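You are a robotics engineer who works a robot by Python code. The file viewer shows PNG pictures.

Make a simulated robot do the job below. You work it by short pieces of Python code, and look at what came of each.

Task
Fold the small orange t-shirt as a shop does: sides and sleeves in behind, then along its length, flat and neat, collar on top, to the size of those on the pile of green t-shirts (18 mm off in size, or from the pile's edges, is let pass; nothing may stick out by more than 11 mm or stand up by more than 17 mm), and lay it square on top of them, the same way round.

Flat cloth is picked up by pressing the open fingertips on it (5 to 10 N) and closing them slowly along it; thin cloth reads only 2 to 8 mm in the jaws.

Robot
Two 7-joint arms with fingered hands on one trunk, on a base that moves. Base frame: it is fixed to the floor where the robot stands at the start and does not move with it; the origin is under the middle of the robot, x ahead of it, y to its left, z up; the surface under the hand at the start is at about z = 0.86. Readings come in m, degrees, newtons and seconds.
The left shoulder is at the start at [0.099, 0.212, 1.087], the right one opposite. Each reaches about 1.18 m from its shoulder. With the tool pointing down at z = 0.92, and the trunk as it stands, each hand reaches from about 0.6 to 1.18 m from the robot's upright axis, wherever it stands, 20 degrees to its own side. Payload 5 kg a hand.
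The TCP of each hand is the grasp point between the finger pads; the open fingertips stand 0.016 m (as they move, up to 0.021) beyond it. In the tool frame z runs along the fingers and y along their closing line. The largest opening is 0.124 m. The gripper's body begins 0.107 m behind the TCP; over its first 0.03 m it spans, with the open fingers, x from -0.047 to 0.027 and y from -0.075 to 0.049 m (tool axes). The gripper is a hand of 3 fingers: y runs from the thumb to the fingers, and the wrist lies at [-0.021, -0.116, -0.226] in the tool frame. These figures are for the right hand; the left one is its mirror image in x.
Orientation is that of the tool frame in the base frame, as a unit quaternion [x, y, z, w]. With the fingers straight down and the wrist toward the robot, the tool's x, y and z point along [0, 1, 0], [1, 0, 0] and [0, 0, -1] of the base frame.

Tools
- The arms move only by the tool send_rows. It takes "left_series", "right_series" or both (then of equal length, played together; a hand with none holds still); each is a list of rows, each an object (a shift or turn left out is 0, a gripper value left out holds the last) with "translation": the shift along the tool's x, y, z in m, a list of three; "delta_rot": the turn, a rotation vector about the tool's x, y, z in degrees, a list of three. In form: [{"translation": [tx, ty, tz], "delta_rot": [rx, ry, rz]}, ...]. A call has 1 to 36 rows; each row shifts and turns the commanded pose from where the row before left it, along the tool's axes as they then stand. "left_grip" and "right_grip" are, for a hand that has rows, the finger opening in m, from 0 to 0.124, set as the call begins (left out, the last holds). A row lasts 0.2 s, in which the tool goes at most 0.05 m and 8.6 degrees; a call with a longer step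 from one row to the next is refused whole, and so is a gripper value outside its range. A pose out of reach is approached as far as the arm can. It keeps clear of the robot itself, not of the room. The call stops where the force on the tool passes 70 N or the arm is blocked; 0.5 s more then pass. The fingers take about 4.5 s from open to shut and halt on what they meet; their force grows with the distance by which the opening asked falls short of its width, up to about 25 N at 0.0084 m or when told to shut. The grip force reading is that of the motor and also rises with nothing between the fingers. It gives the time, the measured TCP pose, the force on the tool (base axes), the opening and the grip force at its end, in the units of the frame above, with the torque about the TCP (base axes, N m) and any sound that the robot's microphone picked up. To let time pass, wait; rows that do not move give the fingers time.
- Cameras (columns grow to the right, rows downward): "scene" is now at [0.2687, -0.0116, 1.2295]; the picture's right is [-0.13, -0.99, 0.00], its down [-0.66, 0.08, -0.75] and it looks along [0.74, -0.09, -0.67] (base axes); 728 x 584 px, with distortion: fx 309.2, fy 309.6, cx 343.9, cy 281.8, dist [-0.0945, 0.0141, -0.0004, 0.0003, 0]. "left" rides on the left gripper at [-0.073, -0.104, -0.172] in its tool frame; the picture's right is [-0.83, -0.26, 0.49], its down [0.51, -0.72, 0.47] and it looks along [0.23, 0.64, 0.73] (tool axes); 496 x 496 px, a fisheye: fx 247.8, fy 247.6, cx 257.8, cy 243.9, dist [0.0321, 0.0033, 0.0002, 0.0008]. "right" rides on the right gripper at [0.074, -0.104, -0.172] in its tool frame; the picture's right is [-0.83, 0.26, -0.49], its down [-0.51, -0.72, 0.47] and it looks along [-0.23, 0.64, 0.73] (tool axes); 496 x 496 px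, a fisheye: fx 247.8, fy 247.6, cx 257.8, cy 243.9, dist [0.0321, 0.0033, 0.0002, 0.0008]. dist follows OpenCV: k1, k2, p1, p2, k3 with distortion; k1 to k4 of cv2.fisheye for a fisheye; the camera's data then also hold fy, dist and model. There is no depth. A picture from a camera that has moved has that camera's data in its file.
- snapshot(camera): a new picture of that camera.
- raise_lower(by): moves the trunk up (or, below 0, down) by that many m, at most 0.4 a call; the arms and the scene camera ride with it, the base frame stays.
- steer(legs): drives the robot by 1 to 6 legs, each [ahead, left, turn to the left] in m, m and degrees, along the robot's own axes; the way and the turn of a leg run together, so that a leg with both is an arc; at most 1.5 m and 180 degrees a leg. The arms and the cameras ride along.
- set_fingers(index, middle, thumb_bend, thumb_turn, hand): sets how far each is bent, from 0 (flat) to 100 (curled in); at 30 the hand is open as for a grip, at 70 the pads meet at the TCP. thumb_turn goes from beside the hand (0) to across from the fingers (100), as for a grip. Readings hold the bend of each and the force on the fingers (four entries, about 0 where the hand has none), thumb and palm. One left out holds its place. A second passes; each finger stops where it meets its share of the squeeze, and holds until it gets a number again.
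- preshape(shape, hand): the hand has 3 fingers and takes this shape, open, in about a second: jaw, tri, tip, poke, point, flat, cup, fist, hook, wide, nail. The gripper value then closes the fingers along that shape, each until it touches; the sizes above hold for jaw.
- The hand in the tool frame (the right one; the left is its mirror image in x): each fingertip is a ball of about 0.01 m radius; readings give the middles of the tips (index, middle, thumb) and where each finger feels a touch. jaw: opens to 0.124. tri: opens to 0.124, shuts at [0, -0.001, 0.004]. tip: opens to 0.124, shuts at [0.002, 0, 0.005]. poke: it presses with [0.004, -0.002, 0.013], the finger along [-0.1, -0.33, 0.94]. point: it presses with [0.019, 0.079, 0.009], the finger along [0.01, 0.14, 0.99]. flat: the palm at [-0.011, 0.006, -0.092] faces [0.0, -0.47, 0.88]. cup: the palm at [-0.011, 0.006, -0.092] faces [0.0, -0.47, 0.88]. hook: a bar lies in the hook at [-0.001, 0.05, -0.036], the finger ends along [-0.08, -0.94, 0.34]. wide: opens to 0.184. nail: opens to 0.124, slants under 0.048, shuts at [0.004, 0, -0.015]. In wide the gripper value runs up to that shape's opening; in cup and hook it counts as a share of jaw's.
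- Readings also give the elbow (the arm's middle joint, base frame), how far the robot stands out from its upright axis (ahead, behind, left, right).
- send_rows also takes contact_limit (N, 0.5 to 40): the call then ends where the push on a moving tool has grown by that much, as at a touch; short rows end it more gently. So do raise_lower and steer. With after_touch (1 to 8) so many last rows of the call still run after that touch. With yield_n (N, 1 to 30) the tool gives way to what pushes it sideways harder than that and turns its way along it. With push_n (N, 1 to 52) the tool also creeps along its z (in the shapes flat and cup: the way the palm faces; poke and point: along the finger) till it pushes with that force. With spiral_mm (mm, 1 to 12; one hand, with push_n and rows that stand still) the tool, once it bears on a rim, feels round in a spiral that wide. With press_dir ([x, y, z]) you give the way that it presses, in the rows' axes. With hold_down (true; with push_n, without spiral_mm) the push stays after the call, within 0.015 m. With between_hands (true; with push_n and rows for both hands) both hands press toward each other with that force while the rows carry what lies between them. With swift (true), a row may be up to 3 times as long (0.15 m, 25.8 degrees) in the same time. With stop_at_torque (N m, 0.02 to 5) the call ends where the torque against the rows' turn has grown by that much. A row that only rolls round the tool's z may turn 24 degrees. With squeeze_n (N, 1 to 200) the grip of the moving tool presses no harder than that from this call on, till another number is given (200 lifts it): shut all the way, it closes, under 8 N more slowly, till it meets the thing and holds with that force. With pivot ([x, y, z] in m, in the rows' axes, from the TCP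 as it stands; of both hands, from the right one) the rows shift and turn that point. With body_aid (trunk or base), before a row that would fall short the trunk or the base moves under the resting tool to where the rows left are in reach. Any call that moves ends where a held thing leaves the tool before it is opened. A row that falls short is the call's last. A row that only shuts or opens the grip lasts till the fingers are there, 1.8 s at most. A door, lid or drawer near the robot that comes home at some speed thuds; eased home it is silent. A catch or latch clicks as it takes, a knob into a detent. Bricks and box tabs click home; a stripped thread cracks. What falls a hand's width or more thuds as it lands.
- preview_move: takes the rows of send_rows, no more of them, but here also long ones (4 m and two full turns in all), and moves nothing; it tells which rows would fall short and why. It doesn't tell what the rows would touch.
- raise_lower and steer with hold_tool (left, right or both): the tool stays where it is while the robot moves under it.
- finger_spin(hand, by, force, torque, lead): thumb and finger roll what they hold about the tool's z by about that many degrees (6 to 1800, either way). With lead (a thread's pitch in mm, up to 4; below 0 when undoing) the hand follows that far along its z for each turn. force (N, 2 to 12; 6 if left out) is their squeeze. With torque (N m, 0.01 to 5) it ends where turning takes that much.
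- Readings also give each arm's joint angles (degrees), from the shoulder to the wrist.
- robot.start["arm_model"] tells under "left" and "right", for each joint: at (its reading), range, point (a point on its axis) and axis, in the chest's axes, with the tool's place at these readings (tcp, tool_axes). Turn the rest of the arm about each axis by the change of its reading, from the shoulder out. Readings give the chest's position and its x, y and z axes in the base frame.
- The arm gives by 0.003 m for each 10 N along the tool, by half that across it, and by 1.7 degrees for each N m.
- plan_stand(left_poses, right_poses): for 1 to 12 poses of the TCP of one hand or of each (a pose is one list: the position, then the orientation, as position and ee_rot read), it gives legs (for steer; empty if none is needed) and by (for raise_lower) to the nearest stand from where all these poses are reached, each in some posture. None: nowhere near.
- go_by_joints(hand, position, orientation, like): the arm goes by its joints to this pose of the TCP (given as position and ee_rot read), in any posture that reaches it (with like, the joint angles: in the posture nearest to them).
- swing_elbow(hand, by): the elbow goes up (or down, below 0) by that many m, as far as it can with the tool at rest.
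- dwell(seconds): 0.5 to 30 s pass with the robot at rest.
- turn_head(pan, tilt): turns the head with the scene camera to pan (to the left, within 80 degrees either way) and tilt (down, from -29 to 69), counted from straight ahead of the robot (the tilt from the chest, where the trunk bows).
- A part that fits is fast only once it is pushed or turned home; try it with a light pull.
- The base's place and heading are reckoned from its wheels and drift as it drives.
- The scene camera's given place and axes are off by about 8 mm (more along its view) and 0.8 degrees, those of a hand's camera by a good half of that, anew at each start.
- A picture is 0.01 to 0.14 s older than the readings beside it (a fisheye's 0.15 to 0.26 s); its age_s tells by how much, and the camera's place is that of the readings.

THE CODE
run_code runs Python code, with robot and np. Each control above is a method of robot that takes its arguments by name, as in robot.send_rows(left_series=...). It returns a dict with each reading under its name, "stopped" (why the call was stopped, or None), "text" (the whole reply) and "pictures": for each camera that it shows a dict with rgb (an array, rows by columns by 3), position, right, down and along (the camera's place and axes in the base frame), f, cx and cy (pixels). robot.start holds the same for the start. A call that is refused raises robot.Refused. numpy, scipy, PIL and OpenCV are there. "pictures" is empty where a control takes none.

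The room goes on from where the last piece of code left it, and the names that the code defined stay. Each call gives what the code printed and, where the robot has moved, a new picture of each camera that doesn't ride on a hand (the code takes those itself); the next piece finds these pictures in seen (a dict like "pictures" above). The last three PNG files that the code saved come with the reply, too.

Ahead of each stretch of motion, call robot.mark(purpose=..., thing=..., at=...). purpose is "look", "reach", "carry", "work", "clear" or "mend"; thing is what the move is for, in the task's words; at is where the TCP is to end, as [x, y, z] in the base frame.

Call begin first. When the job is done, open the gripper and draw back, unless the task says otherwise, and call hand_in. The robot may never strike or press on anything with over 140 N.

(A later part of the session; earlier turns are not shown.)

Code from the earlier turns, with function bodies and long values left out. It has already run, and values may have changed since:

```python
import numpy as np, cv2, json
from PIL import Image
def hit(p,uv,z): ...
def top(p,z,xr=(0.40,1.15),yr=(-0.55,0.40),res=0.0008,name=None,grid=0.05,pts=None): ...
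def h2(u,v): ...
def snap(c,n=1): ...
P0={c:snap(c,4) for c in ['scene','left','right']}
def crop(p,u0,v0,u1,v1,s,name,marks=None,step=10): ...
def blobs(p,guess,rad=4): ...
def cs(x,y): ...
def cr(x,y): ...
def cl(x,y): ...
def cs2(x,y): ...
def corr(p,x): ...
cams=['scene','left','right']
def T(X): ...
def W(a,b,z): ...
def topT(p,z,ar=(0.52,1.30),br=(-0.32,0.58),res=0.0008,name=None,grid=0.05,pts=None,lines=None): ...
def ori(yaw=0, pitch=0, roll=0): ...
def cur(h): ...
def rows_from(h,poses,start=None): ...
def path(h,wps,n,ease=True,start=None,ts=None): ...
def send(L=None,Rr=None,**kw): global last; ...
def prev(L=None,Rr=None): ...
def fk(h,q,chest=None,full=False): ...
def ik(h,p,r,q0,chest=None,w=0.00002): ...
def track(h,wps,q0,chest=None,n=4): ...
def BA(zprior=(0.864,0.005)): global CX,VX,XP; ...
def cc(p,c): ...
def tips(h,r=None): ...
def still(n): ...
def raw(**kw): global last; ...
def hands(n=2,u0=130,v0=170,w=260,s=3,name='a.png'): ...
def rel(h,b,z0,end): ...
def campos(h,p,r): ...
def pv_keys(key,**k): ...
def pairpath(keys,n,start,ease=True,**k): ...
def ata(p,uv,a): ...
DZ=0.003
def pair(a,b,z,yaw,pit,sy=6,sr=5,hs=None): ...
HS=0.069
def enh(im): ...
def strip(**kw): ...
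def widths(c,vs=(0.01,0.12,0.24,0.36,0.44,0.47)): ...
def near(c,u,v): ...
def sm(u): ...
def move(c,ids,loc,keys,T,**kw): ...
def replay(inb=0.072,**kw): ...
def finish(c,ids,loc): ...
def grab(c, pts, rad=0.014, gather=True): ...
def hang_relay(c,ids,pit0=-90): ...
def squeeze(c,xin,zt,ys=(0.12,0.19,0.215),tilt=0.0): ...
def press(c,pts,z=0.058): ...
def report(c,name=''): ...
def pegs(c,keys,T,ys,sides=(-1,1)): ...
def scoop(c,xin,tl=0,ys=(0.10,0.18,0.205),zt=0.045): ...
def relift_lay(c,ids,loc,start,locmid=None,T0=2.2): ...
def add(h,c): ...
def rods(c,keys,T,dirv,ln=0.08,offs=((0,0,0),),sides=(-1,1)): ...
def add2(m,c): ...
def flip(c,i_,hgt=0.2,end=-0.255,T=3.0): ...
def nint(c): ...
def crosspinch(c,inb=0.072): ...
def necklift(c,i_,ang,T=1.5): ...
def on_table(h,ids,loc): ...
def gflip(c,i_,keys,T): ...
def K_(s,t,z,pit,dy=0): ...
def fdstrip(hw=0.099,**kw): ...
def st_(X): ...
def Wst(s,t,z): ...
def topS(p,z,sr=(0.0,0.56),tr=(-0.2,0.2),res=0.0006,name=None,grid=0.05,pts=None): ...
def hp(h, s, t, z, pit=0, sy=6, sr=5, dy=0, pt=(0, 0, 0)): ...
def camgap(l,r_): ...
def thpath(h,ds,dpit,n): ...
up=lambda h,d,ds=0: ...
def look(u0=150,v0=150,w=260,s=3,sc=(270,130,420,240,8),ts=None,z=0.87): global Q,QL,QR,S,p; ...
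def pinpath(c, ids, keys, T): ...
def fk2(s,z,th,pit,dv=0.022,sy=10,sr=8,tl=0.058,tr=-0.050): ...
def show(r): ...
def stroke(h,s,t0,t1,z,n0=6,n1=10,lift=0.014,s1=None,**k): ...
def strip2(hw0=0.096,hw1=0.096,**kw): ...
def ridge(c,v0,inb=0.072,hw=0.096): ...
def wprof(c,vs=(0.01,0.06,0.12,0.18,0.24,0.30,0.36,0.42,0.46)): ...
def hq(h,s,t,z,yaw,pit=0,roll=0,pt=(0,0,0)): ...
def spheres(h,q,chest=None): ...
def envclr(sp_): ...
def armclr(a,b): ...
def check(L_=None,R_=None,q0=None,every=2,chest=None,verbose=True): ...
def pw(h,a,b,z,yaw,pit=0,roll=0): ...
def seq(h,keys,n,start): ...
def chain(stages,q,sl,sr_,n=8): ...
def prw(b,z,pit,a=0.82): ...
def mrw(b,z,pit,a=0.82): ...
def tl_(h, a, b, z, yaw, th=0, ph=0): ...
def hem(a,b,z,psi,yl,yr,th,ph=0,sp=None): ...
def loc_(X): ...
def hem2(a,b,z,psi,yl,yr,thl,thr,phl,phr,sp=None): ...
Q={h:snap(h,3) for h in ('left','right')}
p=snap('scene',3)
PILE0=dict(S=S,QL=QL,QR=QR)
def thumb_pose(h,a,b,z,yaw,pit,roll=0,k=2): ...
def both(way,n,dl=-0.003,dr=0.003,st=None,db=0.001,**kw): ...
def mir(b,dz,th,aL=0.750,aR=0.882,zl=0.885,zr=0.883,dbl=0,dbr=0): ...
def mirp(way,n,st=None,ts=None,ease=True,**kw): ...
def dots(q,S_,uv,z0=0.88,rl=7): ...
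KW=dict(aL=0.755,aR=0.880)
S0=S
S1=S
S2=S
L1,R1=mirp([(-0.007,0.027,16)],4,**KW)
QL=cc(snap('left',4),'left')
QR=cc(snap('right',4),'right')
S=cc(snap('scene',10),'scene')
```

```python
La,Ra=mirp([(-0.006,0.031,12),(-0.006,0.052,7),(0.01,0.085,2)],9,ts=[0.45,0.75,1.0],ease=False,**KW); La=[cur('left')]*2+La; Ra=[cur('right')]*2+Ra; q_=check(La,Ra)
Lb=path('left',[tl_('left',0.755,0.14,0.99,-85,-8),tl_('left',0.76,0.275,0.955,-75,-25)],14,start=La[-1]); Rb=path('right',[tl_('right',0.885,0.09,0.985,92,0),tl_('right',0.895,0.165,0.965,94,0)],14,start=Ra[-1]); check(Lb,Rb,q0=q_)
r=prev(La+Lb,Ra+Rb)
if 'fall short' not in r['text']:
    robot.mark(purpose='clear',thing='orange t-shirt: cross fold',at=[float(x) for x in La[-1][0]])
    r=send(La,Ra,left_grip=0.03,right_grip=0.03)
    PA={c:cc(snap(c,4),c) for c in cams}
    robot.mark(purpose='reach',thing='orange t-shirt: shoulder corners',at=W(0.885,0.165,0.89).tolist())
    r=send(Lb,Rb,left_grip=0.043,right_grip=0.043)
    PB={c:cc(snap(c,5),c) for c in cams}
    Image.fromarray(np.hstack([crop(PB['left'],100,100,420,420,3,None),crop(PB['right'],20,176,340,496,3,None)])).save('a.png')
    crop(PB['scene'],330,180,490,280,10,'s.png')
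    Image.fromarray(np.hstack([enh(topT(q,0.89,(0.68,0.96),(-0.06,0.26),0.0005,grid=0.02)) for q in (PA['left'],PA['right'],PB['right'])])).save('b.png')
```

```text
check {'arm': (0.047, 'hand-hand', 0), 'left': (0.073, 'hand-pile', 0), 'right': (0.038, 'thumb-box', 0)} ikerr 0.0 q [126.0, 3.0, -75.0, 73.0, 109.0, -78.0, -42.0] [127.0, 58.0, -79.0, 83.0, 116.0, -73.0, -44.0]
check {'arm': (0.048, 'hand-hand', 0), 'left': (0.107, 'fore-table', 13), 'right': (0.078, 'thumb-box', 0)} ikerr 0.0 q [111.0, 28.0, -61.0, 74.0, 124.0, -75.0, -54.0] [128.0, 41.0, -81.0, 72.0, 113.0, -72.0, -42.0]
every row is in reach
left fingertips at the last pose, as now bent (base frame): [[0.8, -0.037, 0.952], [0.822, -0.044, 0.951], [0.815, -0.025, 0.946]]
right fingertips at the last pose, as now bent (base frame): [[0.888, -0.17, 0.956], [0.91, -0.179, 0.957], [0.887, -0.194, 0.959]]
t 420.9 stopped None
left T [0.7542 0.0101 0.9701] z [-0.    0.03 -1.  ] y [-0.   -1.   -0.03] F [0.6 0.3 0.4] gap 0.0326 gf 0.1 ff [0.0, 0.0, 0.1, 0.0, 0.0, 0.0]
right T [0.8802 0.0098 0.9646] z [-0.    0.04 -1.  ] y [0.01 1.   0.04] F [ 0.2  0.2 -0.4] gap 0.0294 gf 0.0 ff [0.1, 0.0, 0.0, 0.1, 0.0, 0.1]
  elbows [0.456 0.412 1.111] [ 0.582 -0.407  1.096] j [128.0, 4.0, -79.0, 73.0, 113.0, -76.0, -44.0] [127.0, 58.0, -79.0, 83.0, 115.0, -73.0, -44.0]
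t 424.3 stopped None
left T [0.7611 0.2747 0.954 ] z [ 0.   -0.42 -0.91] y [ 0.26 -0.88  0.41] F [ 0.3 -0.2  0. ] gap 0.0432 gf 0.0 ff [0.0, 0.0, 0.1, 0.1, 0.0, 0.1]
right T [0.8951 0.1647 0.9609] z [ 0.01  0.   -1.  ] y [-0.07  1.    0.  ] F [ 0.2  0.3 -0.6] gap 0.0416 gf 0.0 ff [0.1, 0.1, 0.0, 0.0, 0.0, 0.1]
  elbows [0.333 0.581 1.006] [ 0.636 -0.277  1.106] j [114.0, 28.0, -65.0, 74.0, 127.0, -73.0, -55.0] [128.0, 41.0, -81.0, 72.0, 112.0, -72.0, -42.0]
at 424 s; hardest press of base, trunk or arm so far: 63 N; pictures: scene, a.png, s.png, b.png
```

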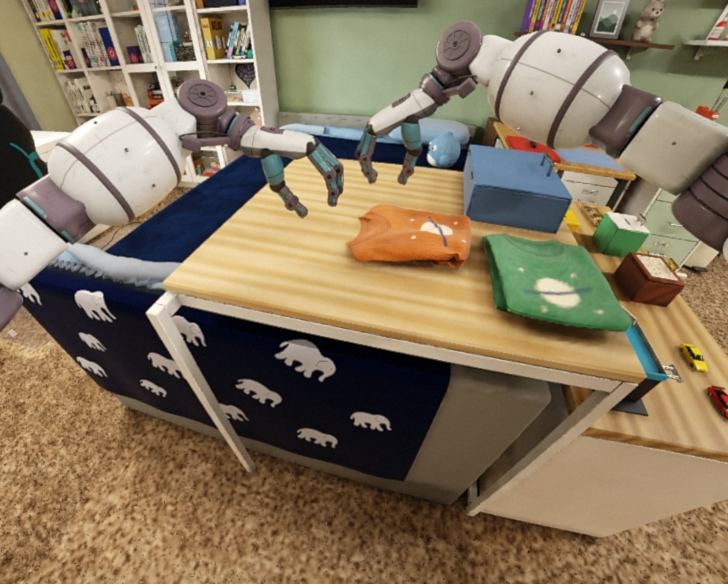

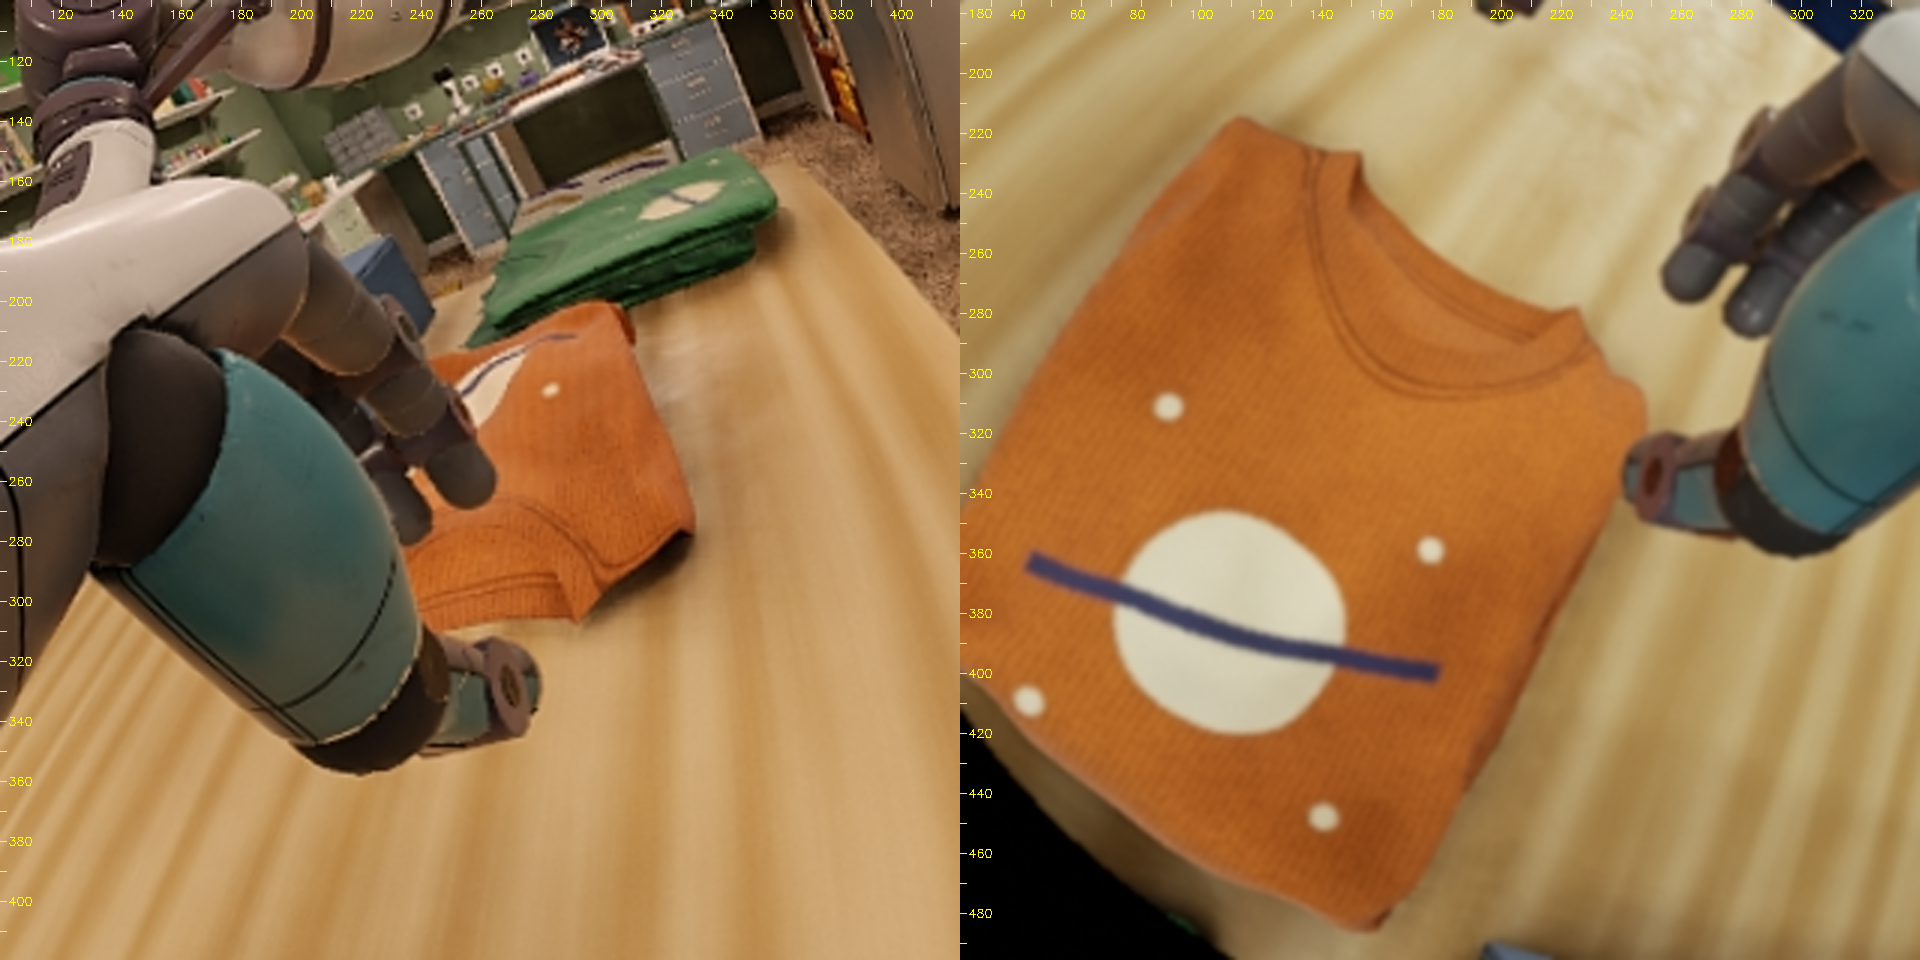

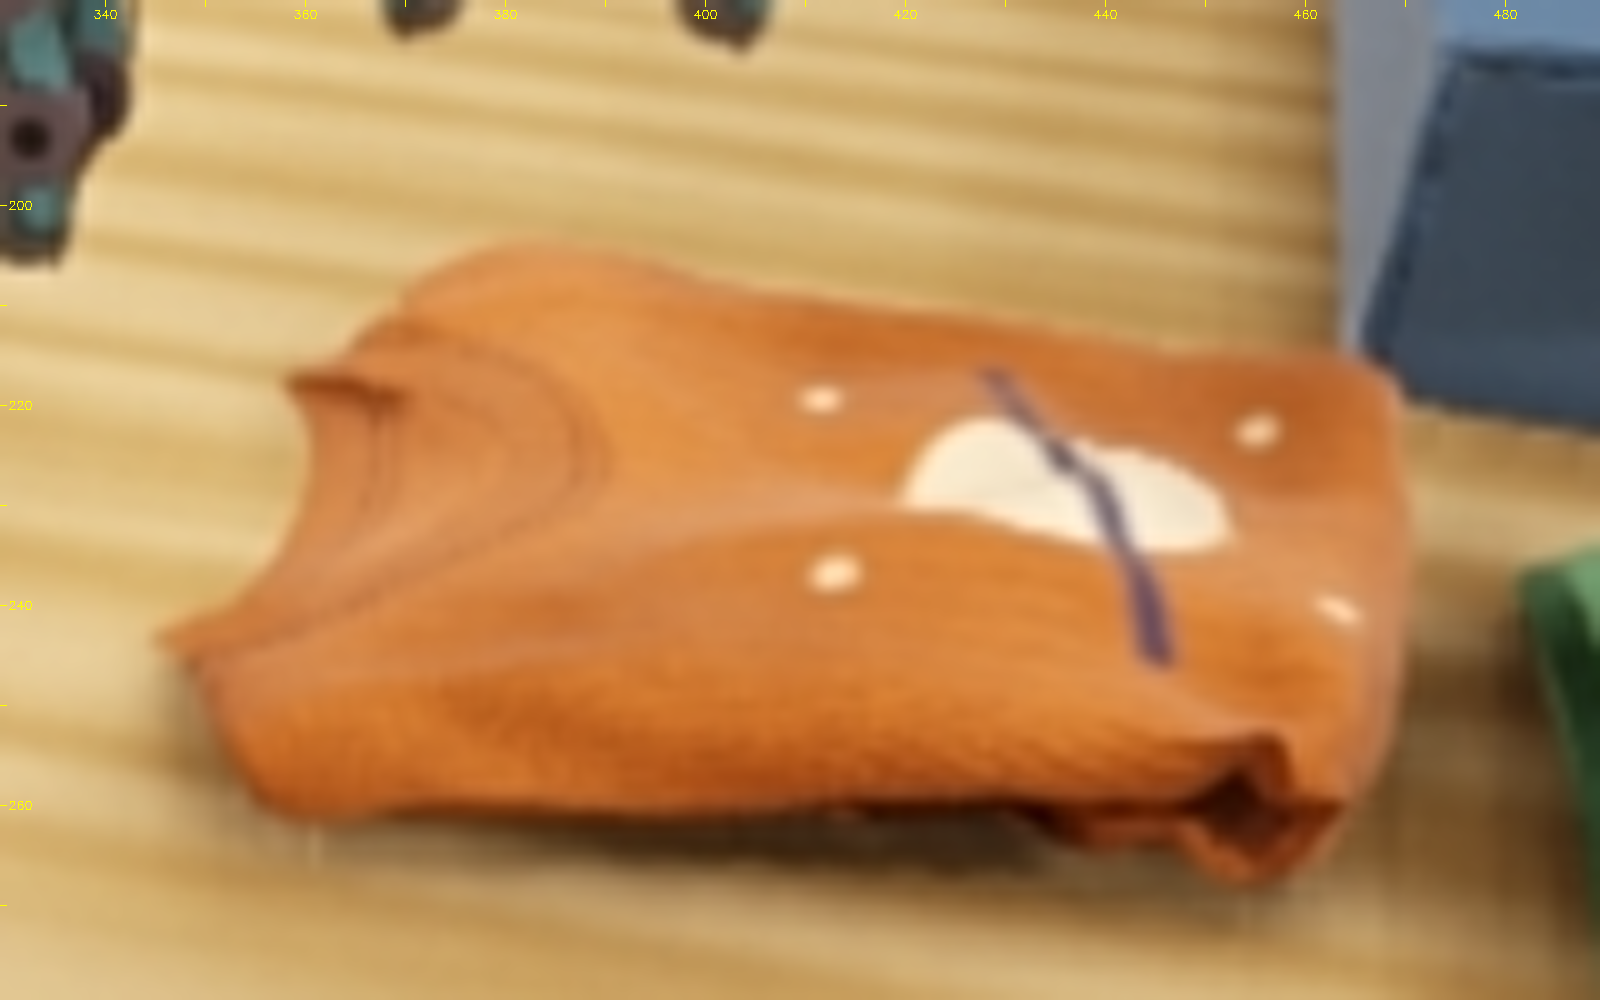

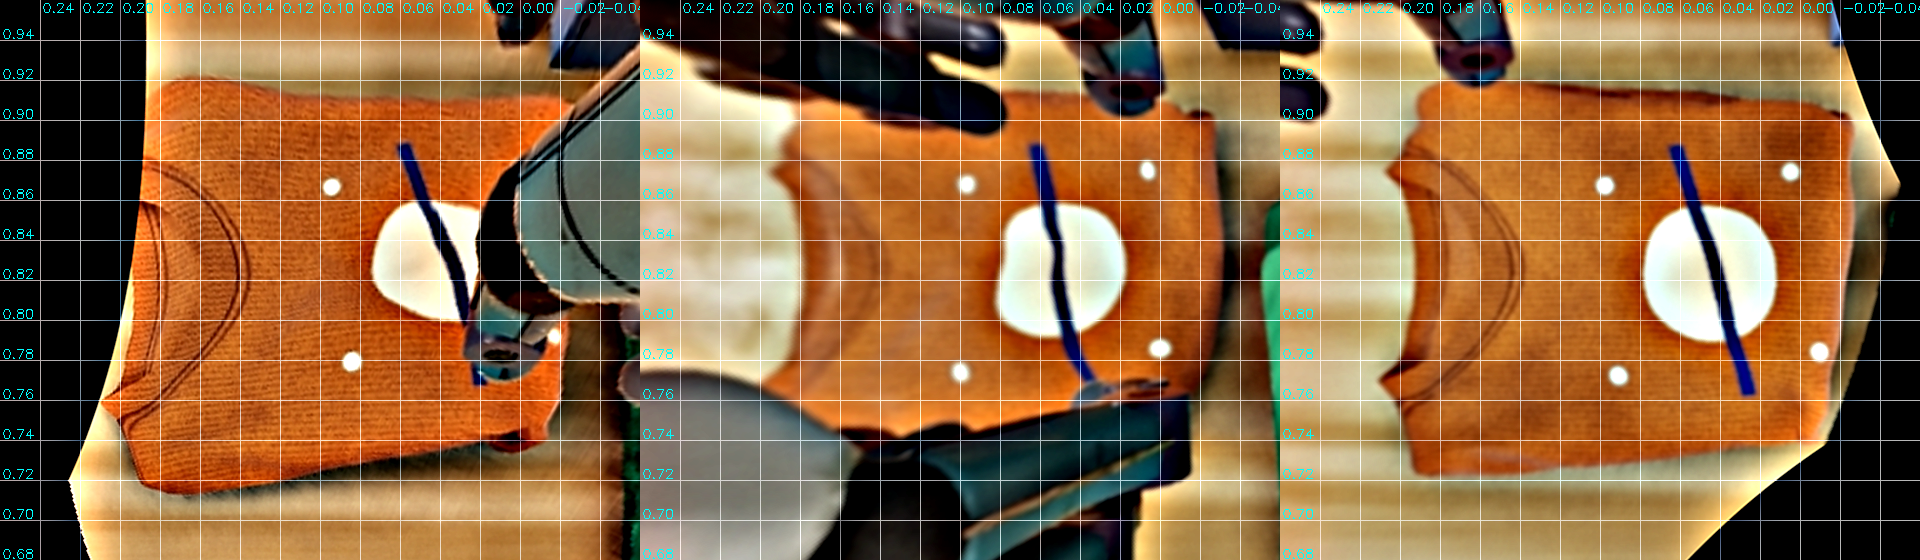

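```python
S=cc(snap('scene',10),'scene')
Image.fromarray(np.vstack([np.hstack([crop(q,465,215,640,340,5,None) for q in (P0['scene'],PILE0['S'])]),np.hstack([crop(q,465,215,640,340,5,None) for q in (S2,S)])])).save('a.png')
Image.fromarray(np.hstack([topT(q,0.90,(0.58,0.92),(-0.30,0.0),0.0005,grid=0.02) for q in (cc(P0['scene'],'scene'),PILE0['S'],S)])).save('b.png')
crop(PB['left'],245,135,375,225,12,'s.png')
```

```text
at 424 s; hardest press of base, trunk or arm so far: 63 N; pictures: a.png, b.png, s.png
```

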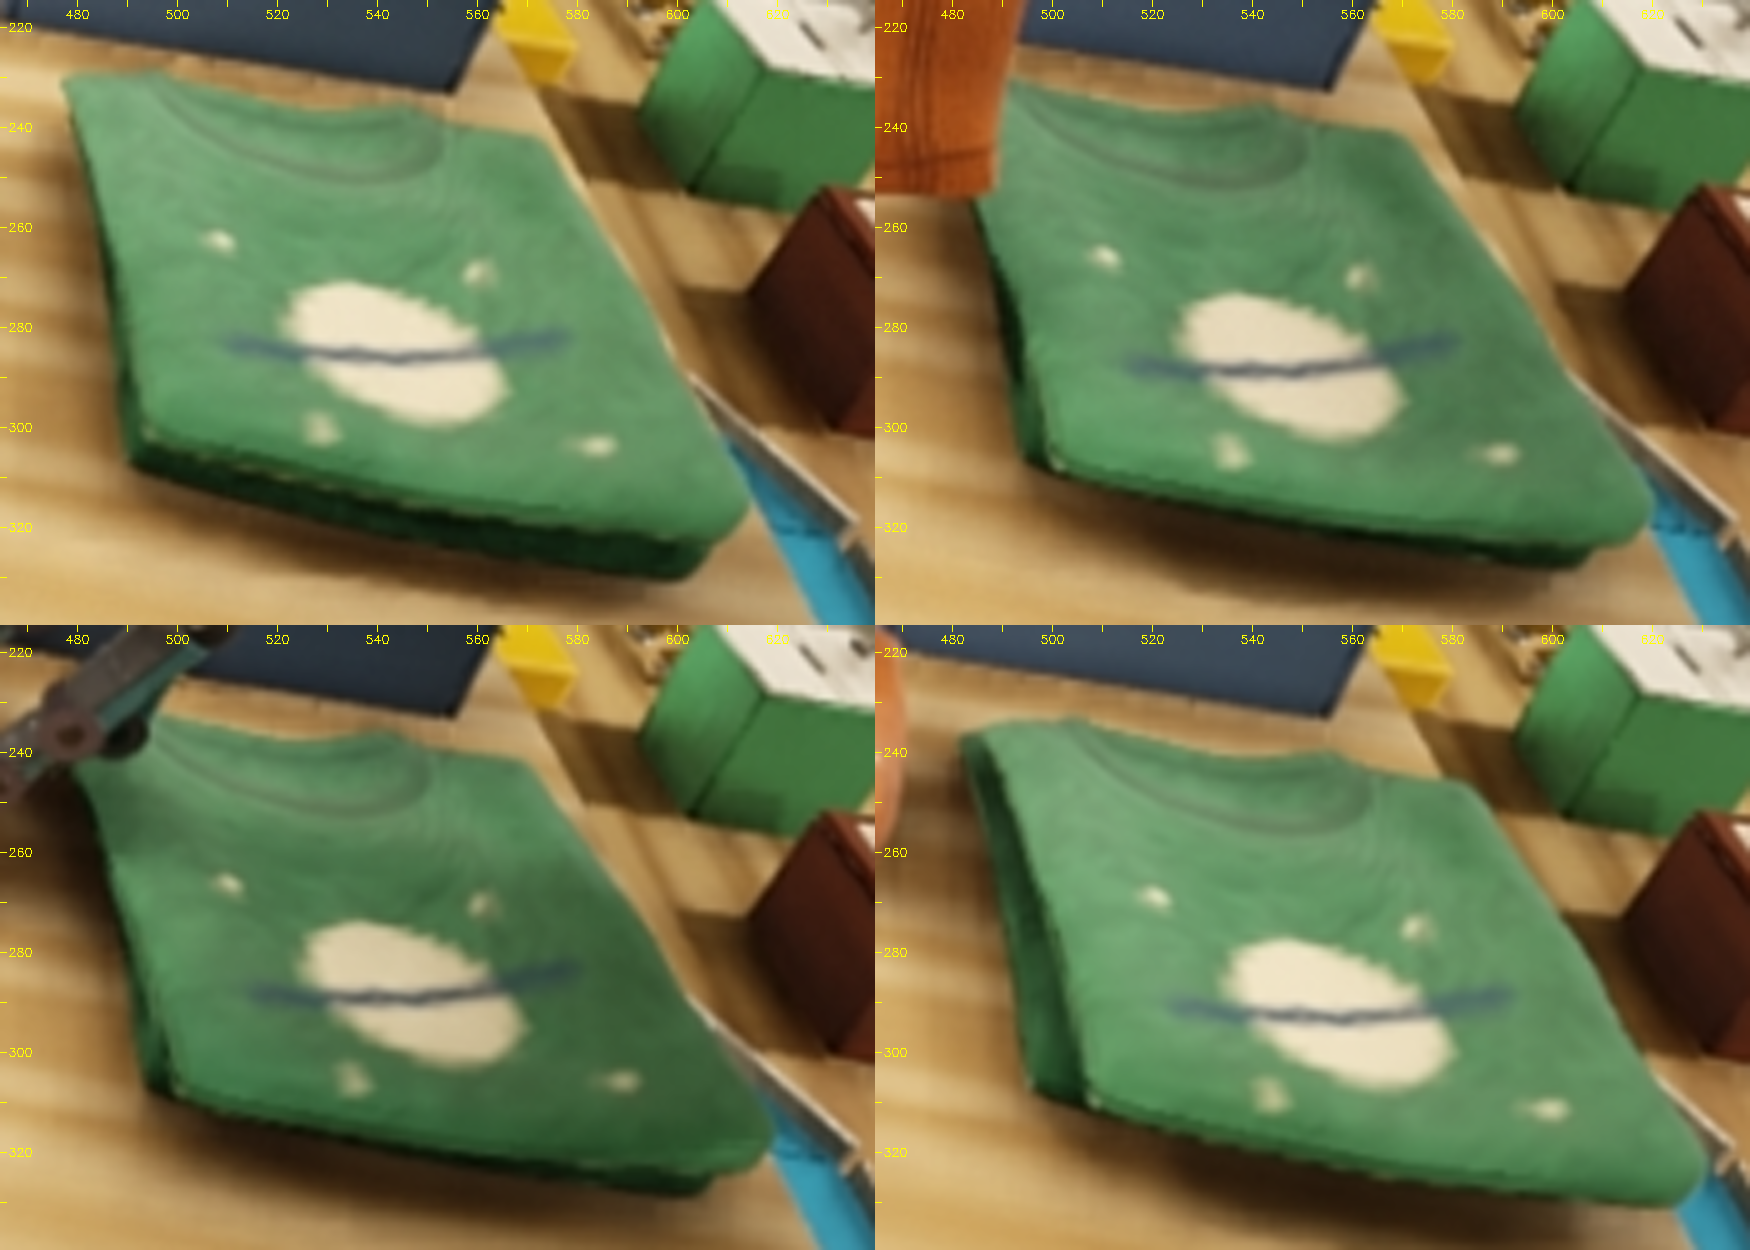

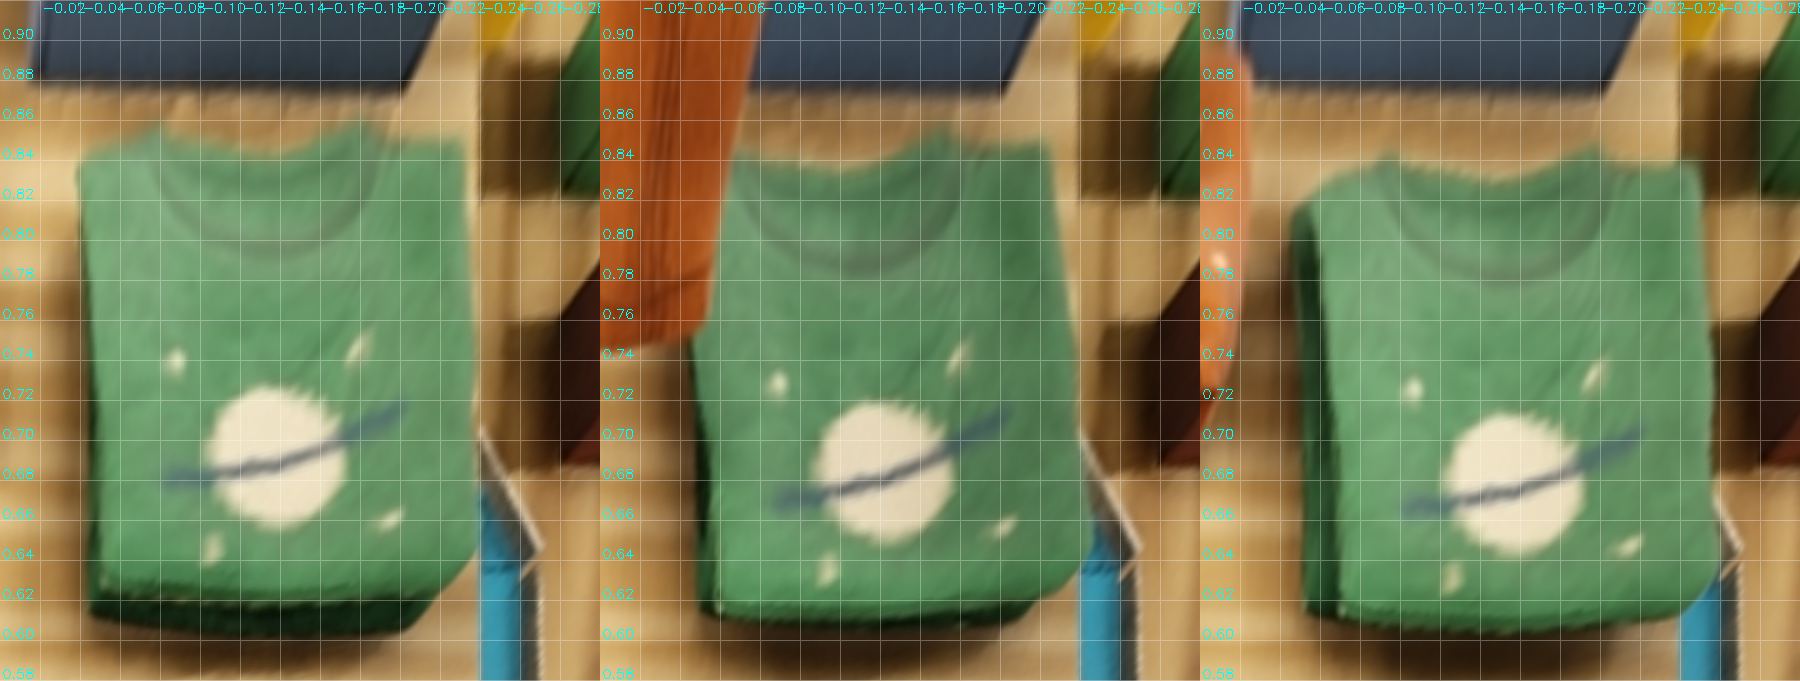

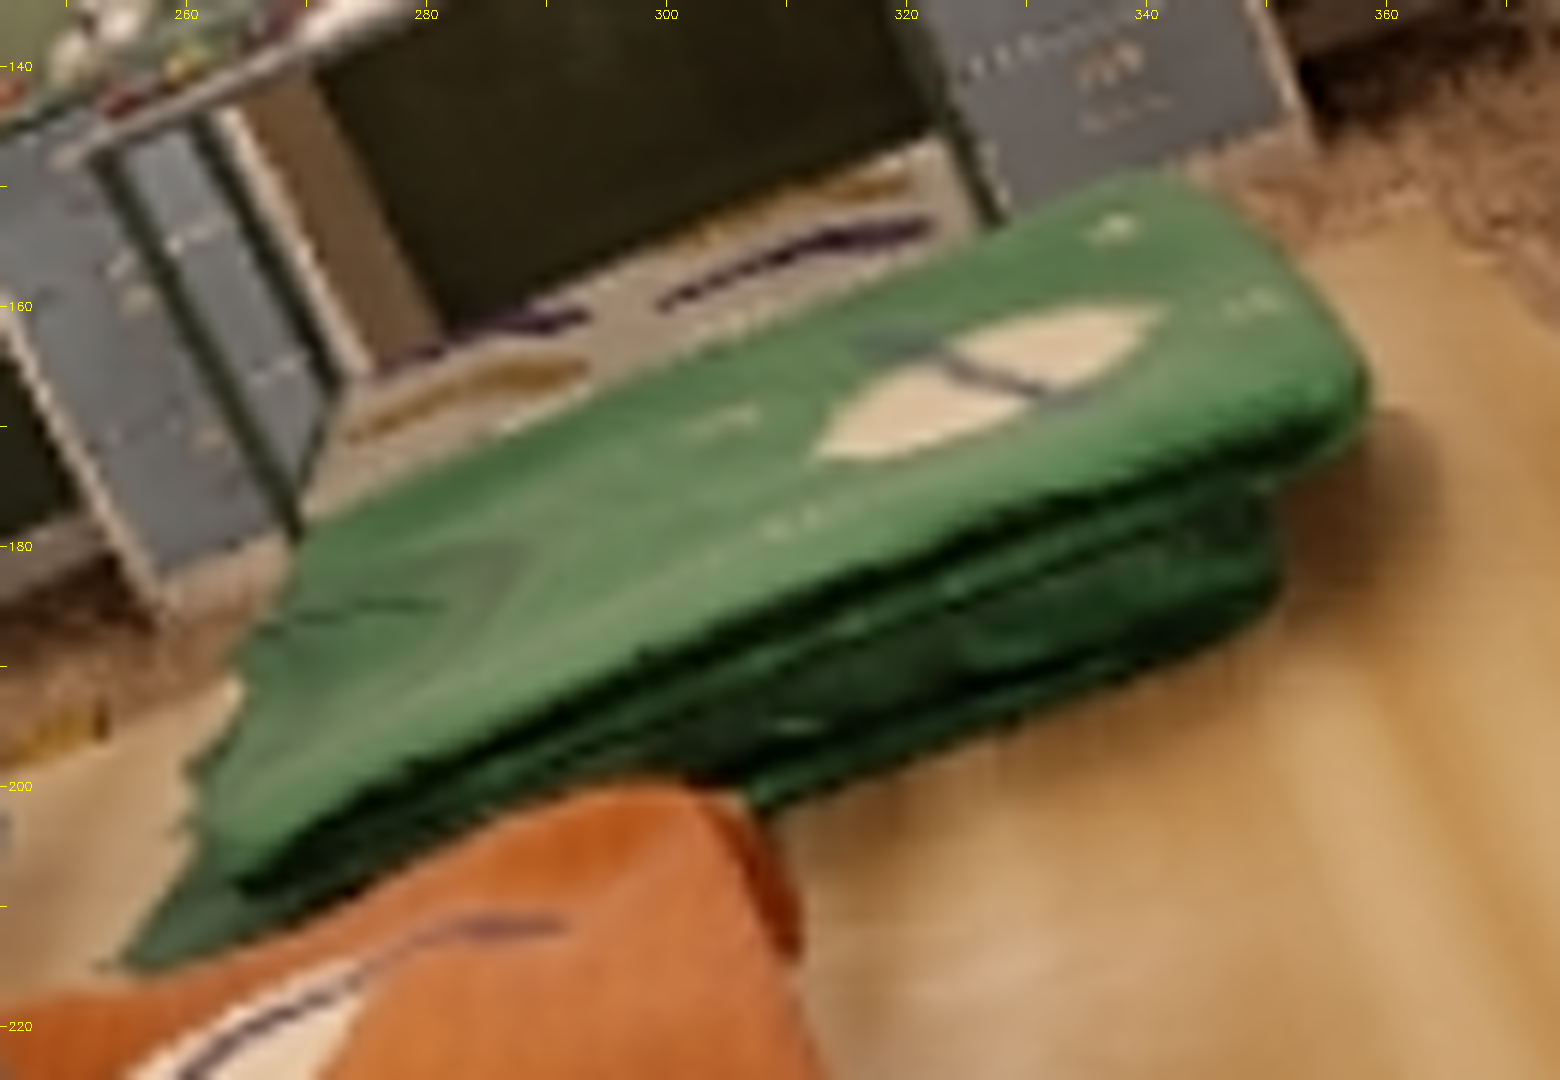

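```python
print(HS,DZ)
look(0,0,496,2,sc=(230,100,480,260,6))
im=topT(S,0.89,(0.55,1.0),(-0.32,0.35),0.0006,'t.png')
```

```text
0.069 0.003
at 424 s; hardest press of base, trunk or arm so far: 63 N; pictures: a.png, s.png, t.png
```

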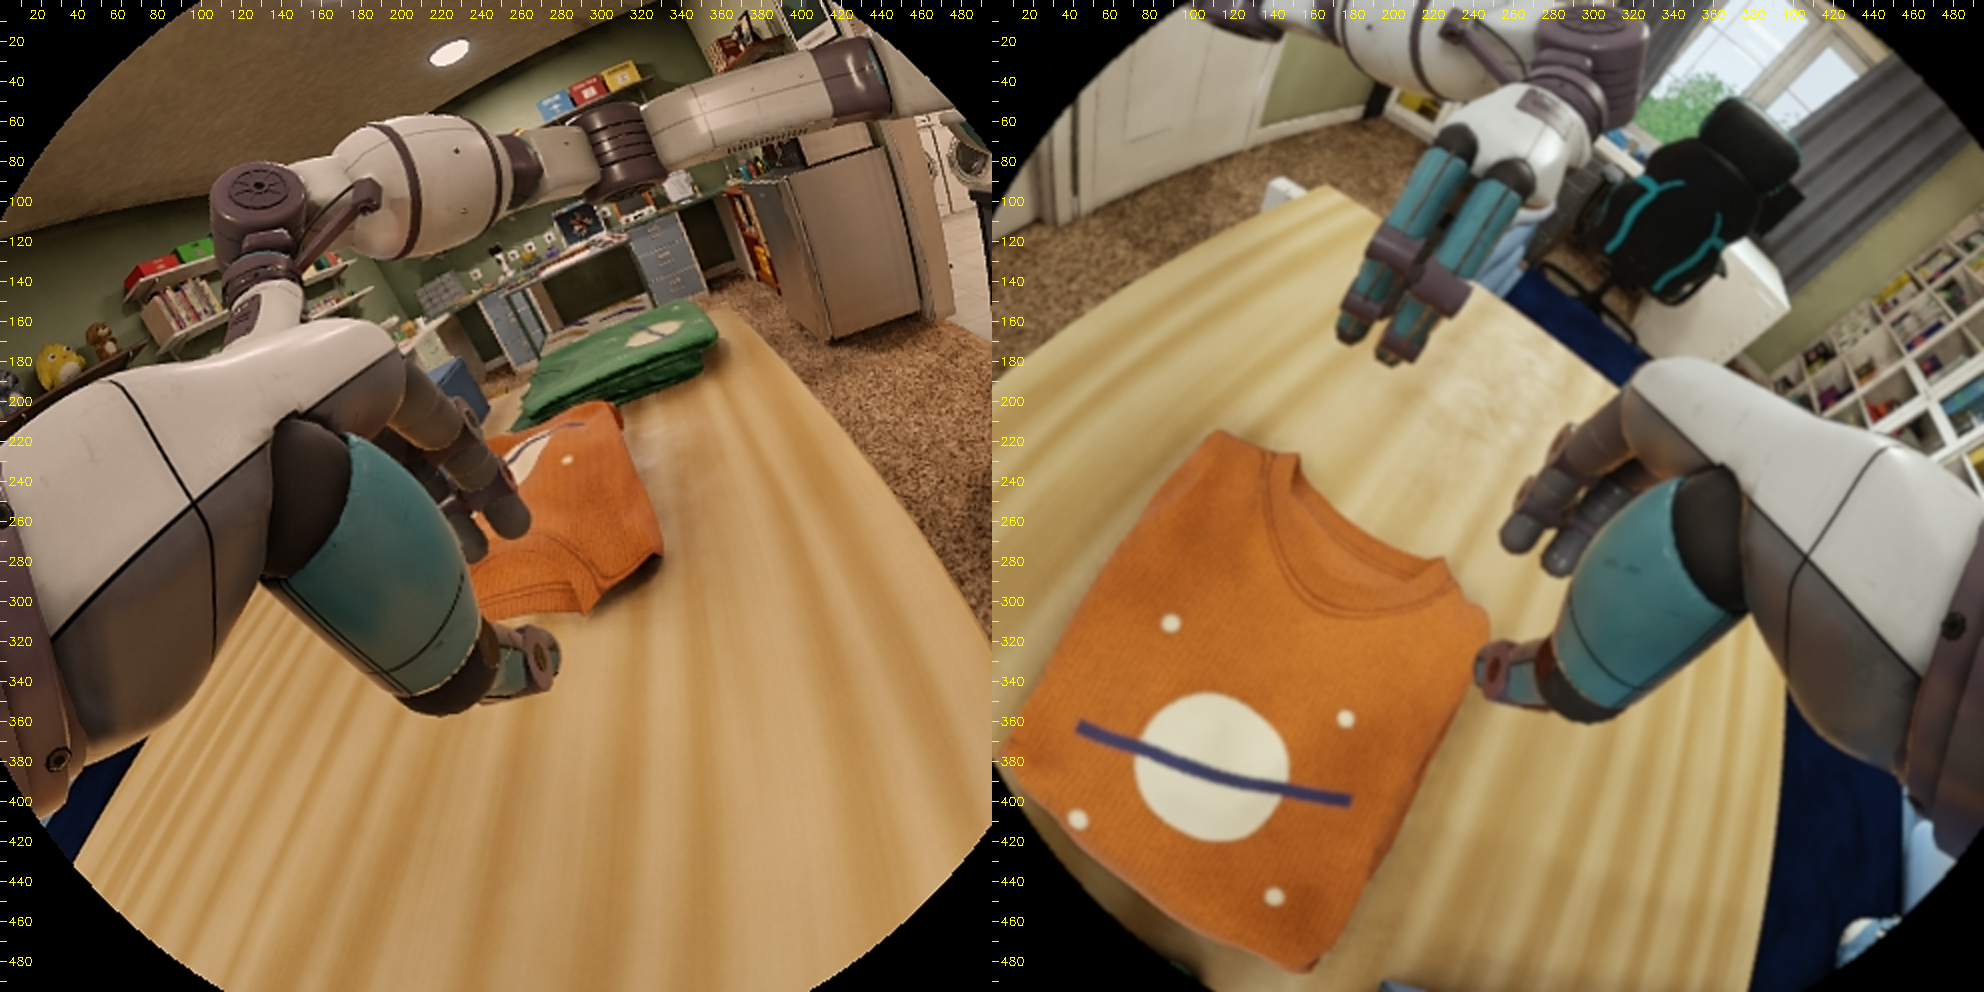

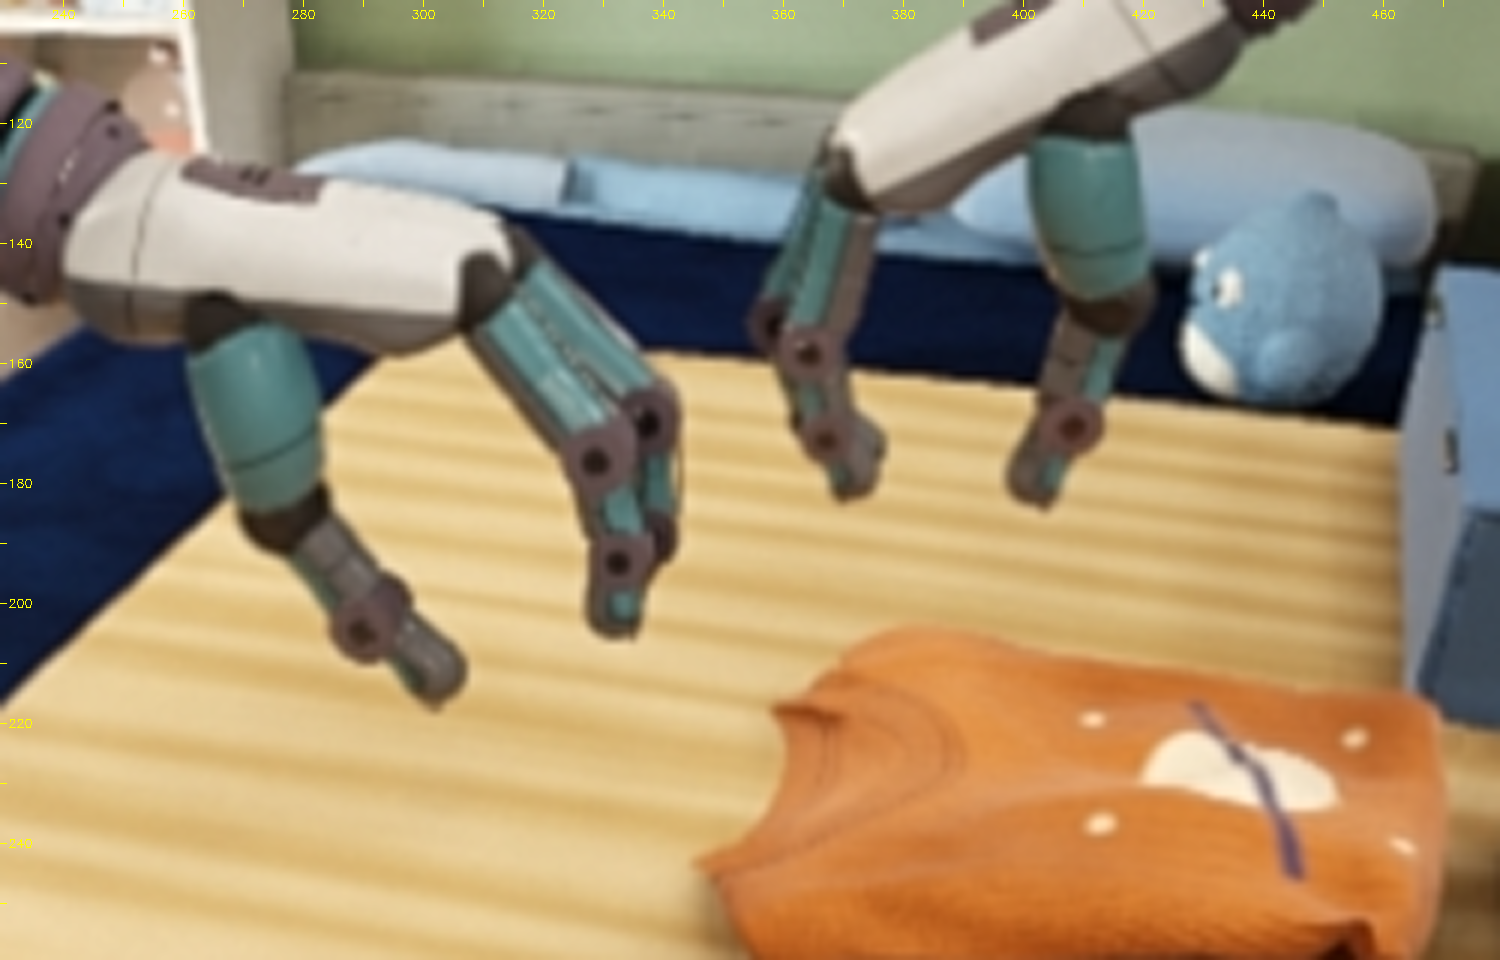

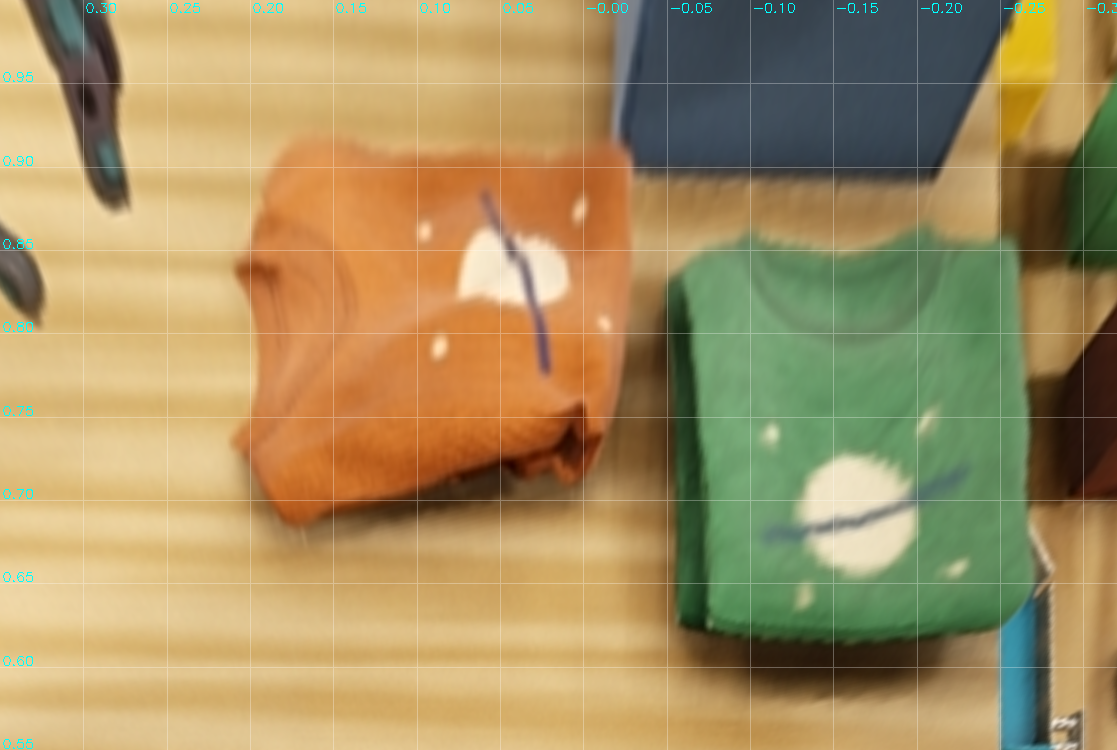

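```python
crop(p,335,190,490,290,10,'s.png')
crop(Q['left'],220,140,370,320,8,'a.png')
crop(Q['right'],0,200,270,496,5,'b.png')
```

```text
at 424 s; hardest press of base, trunk or arm so far: 63 N; pictures: s.png, a.png, b.png
```

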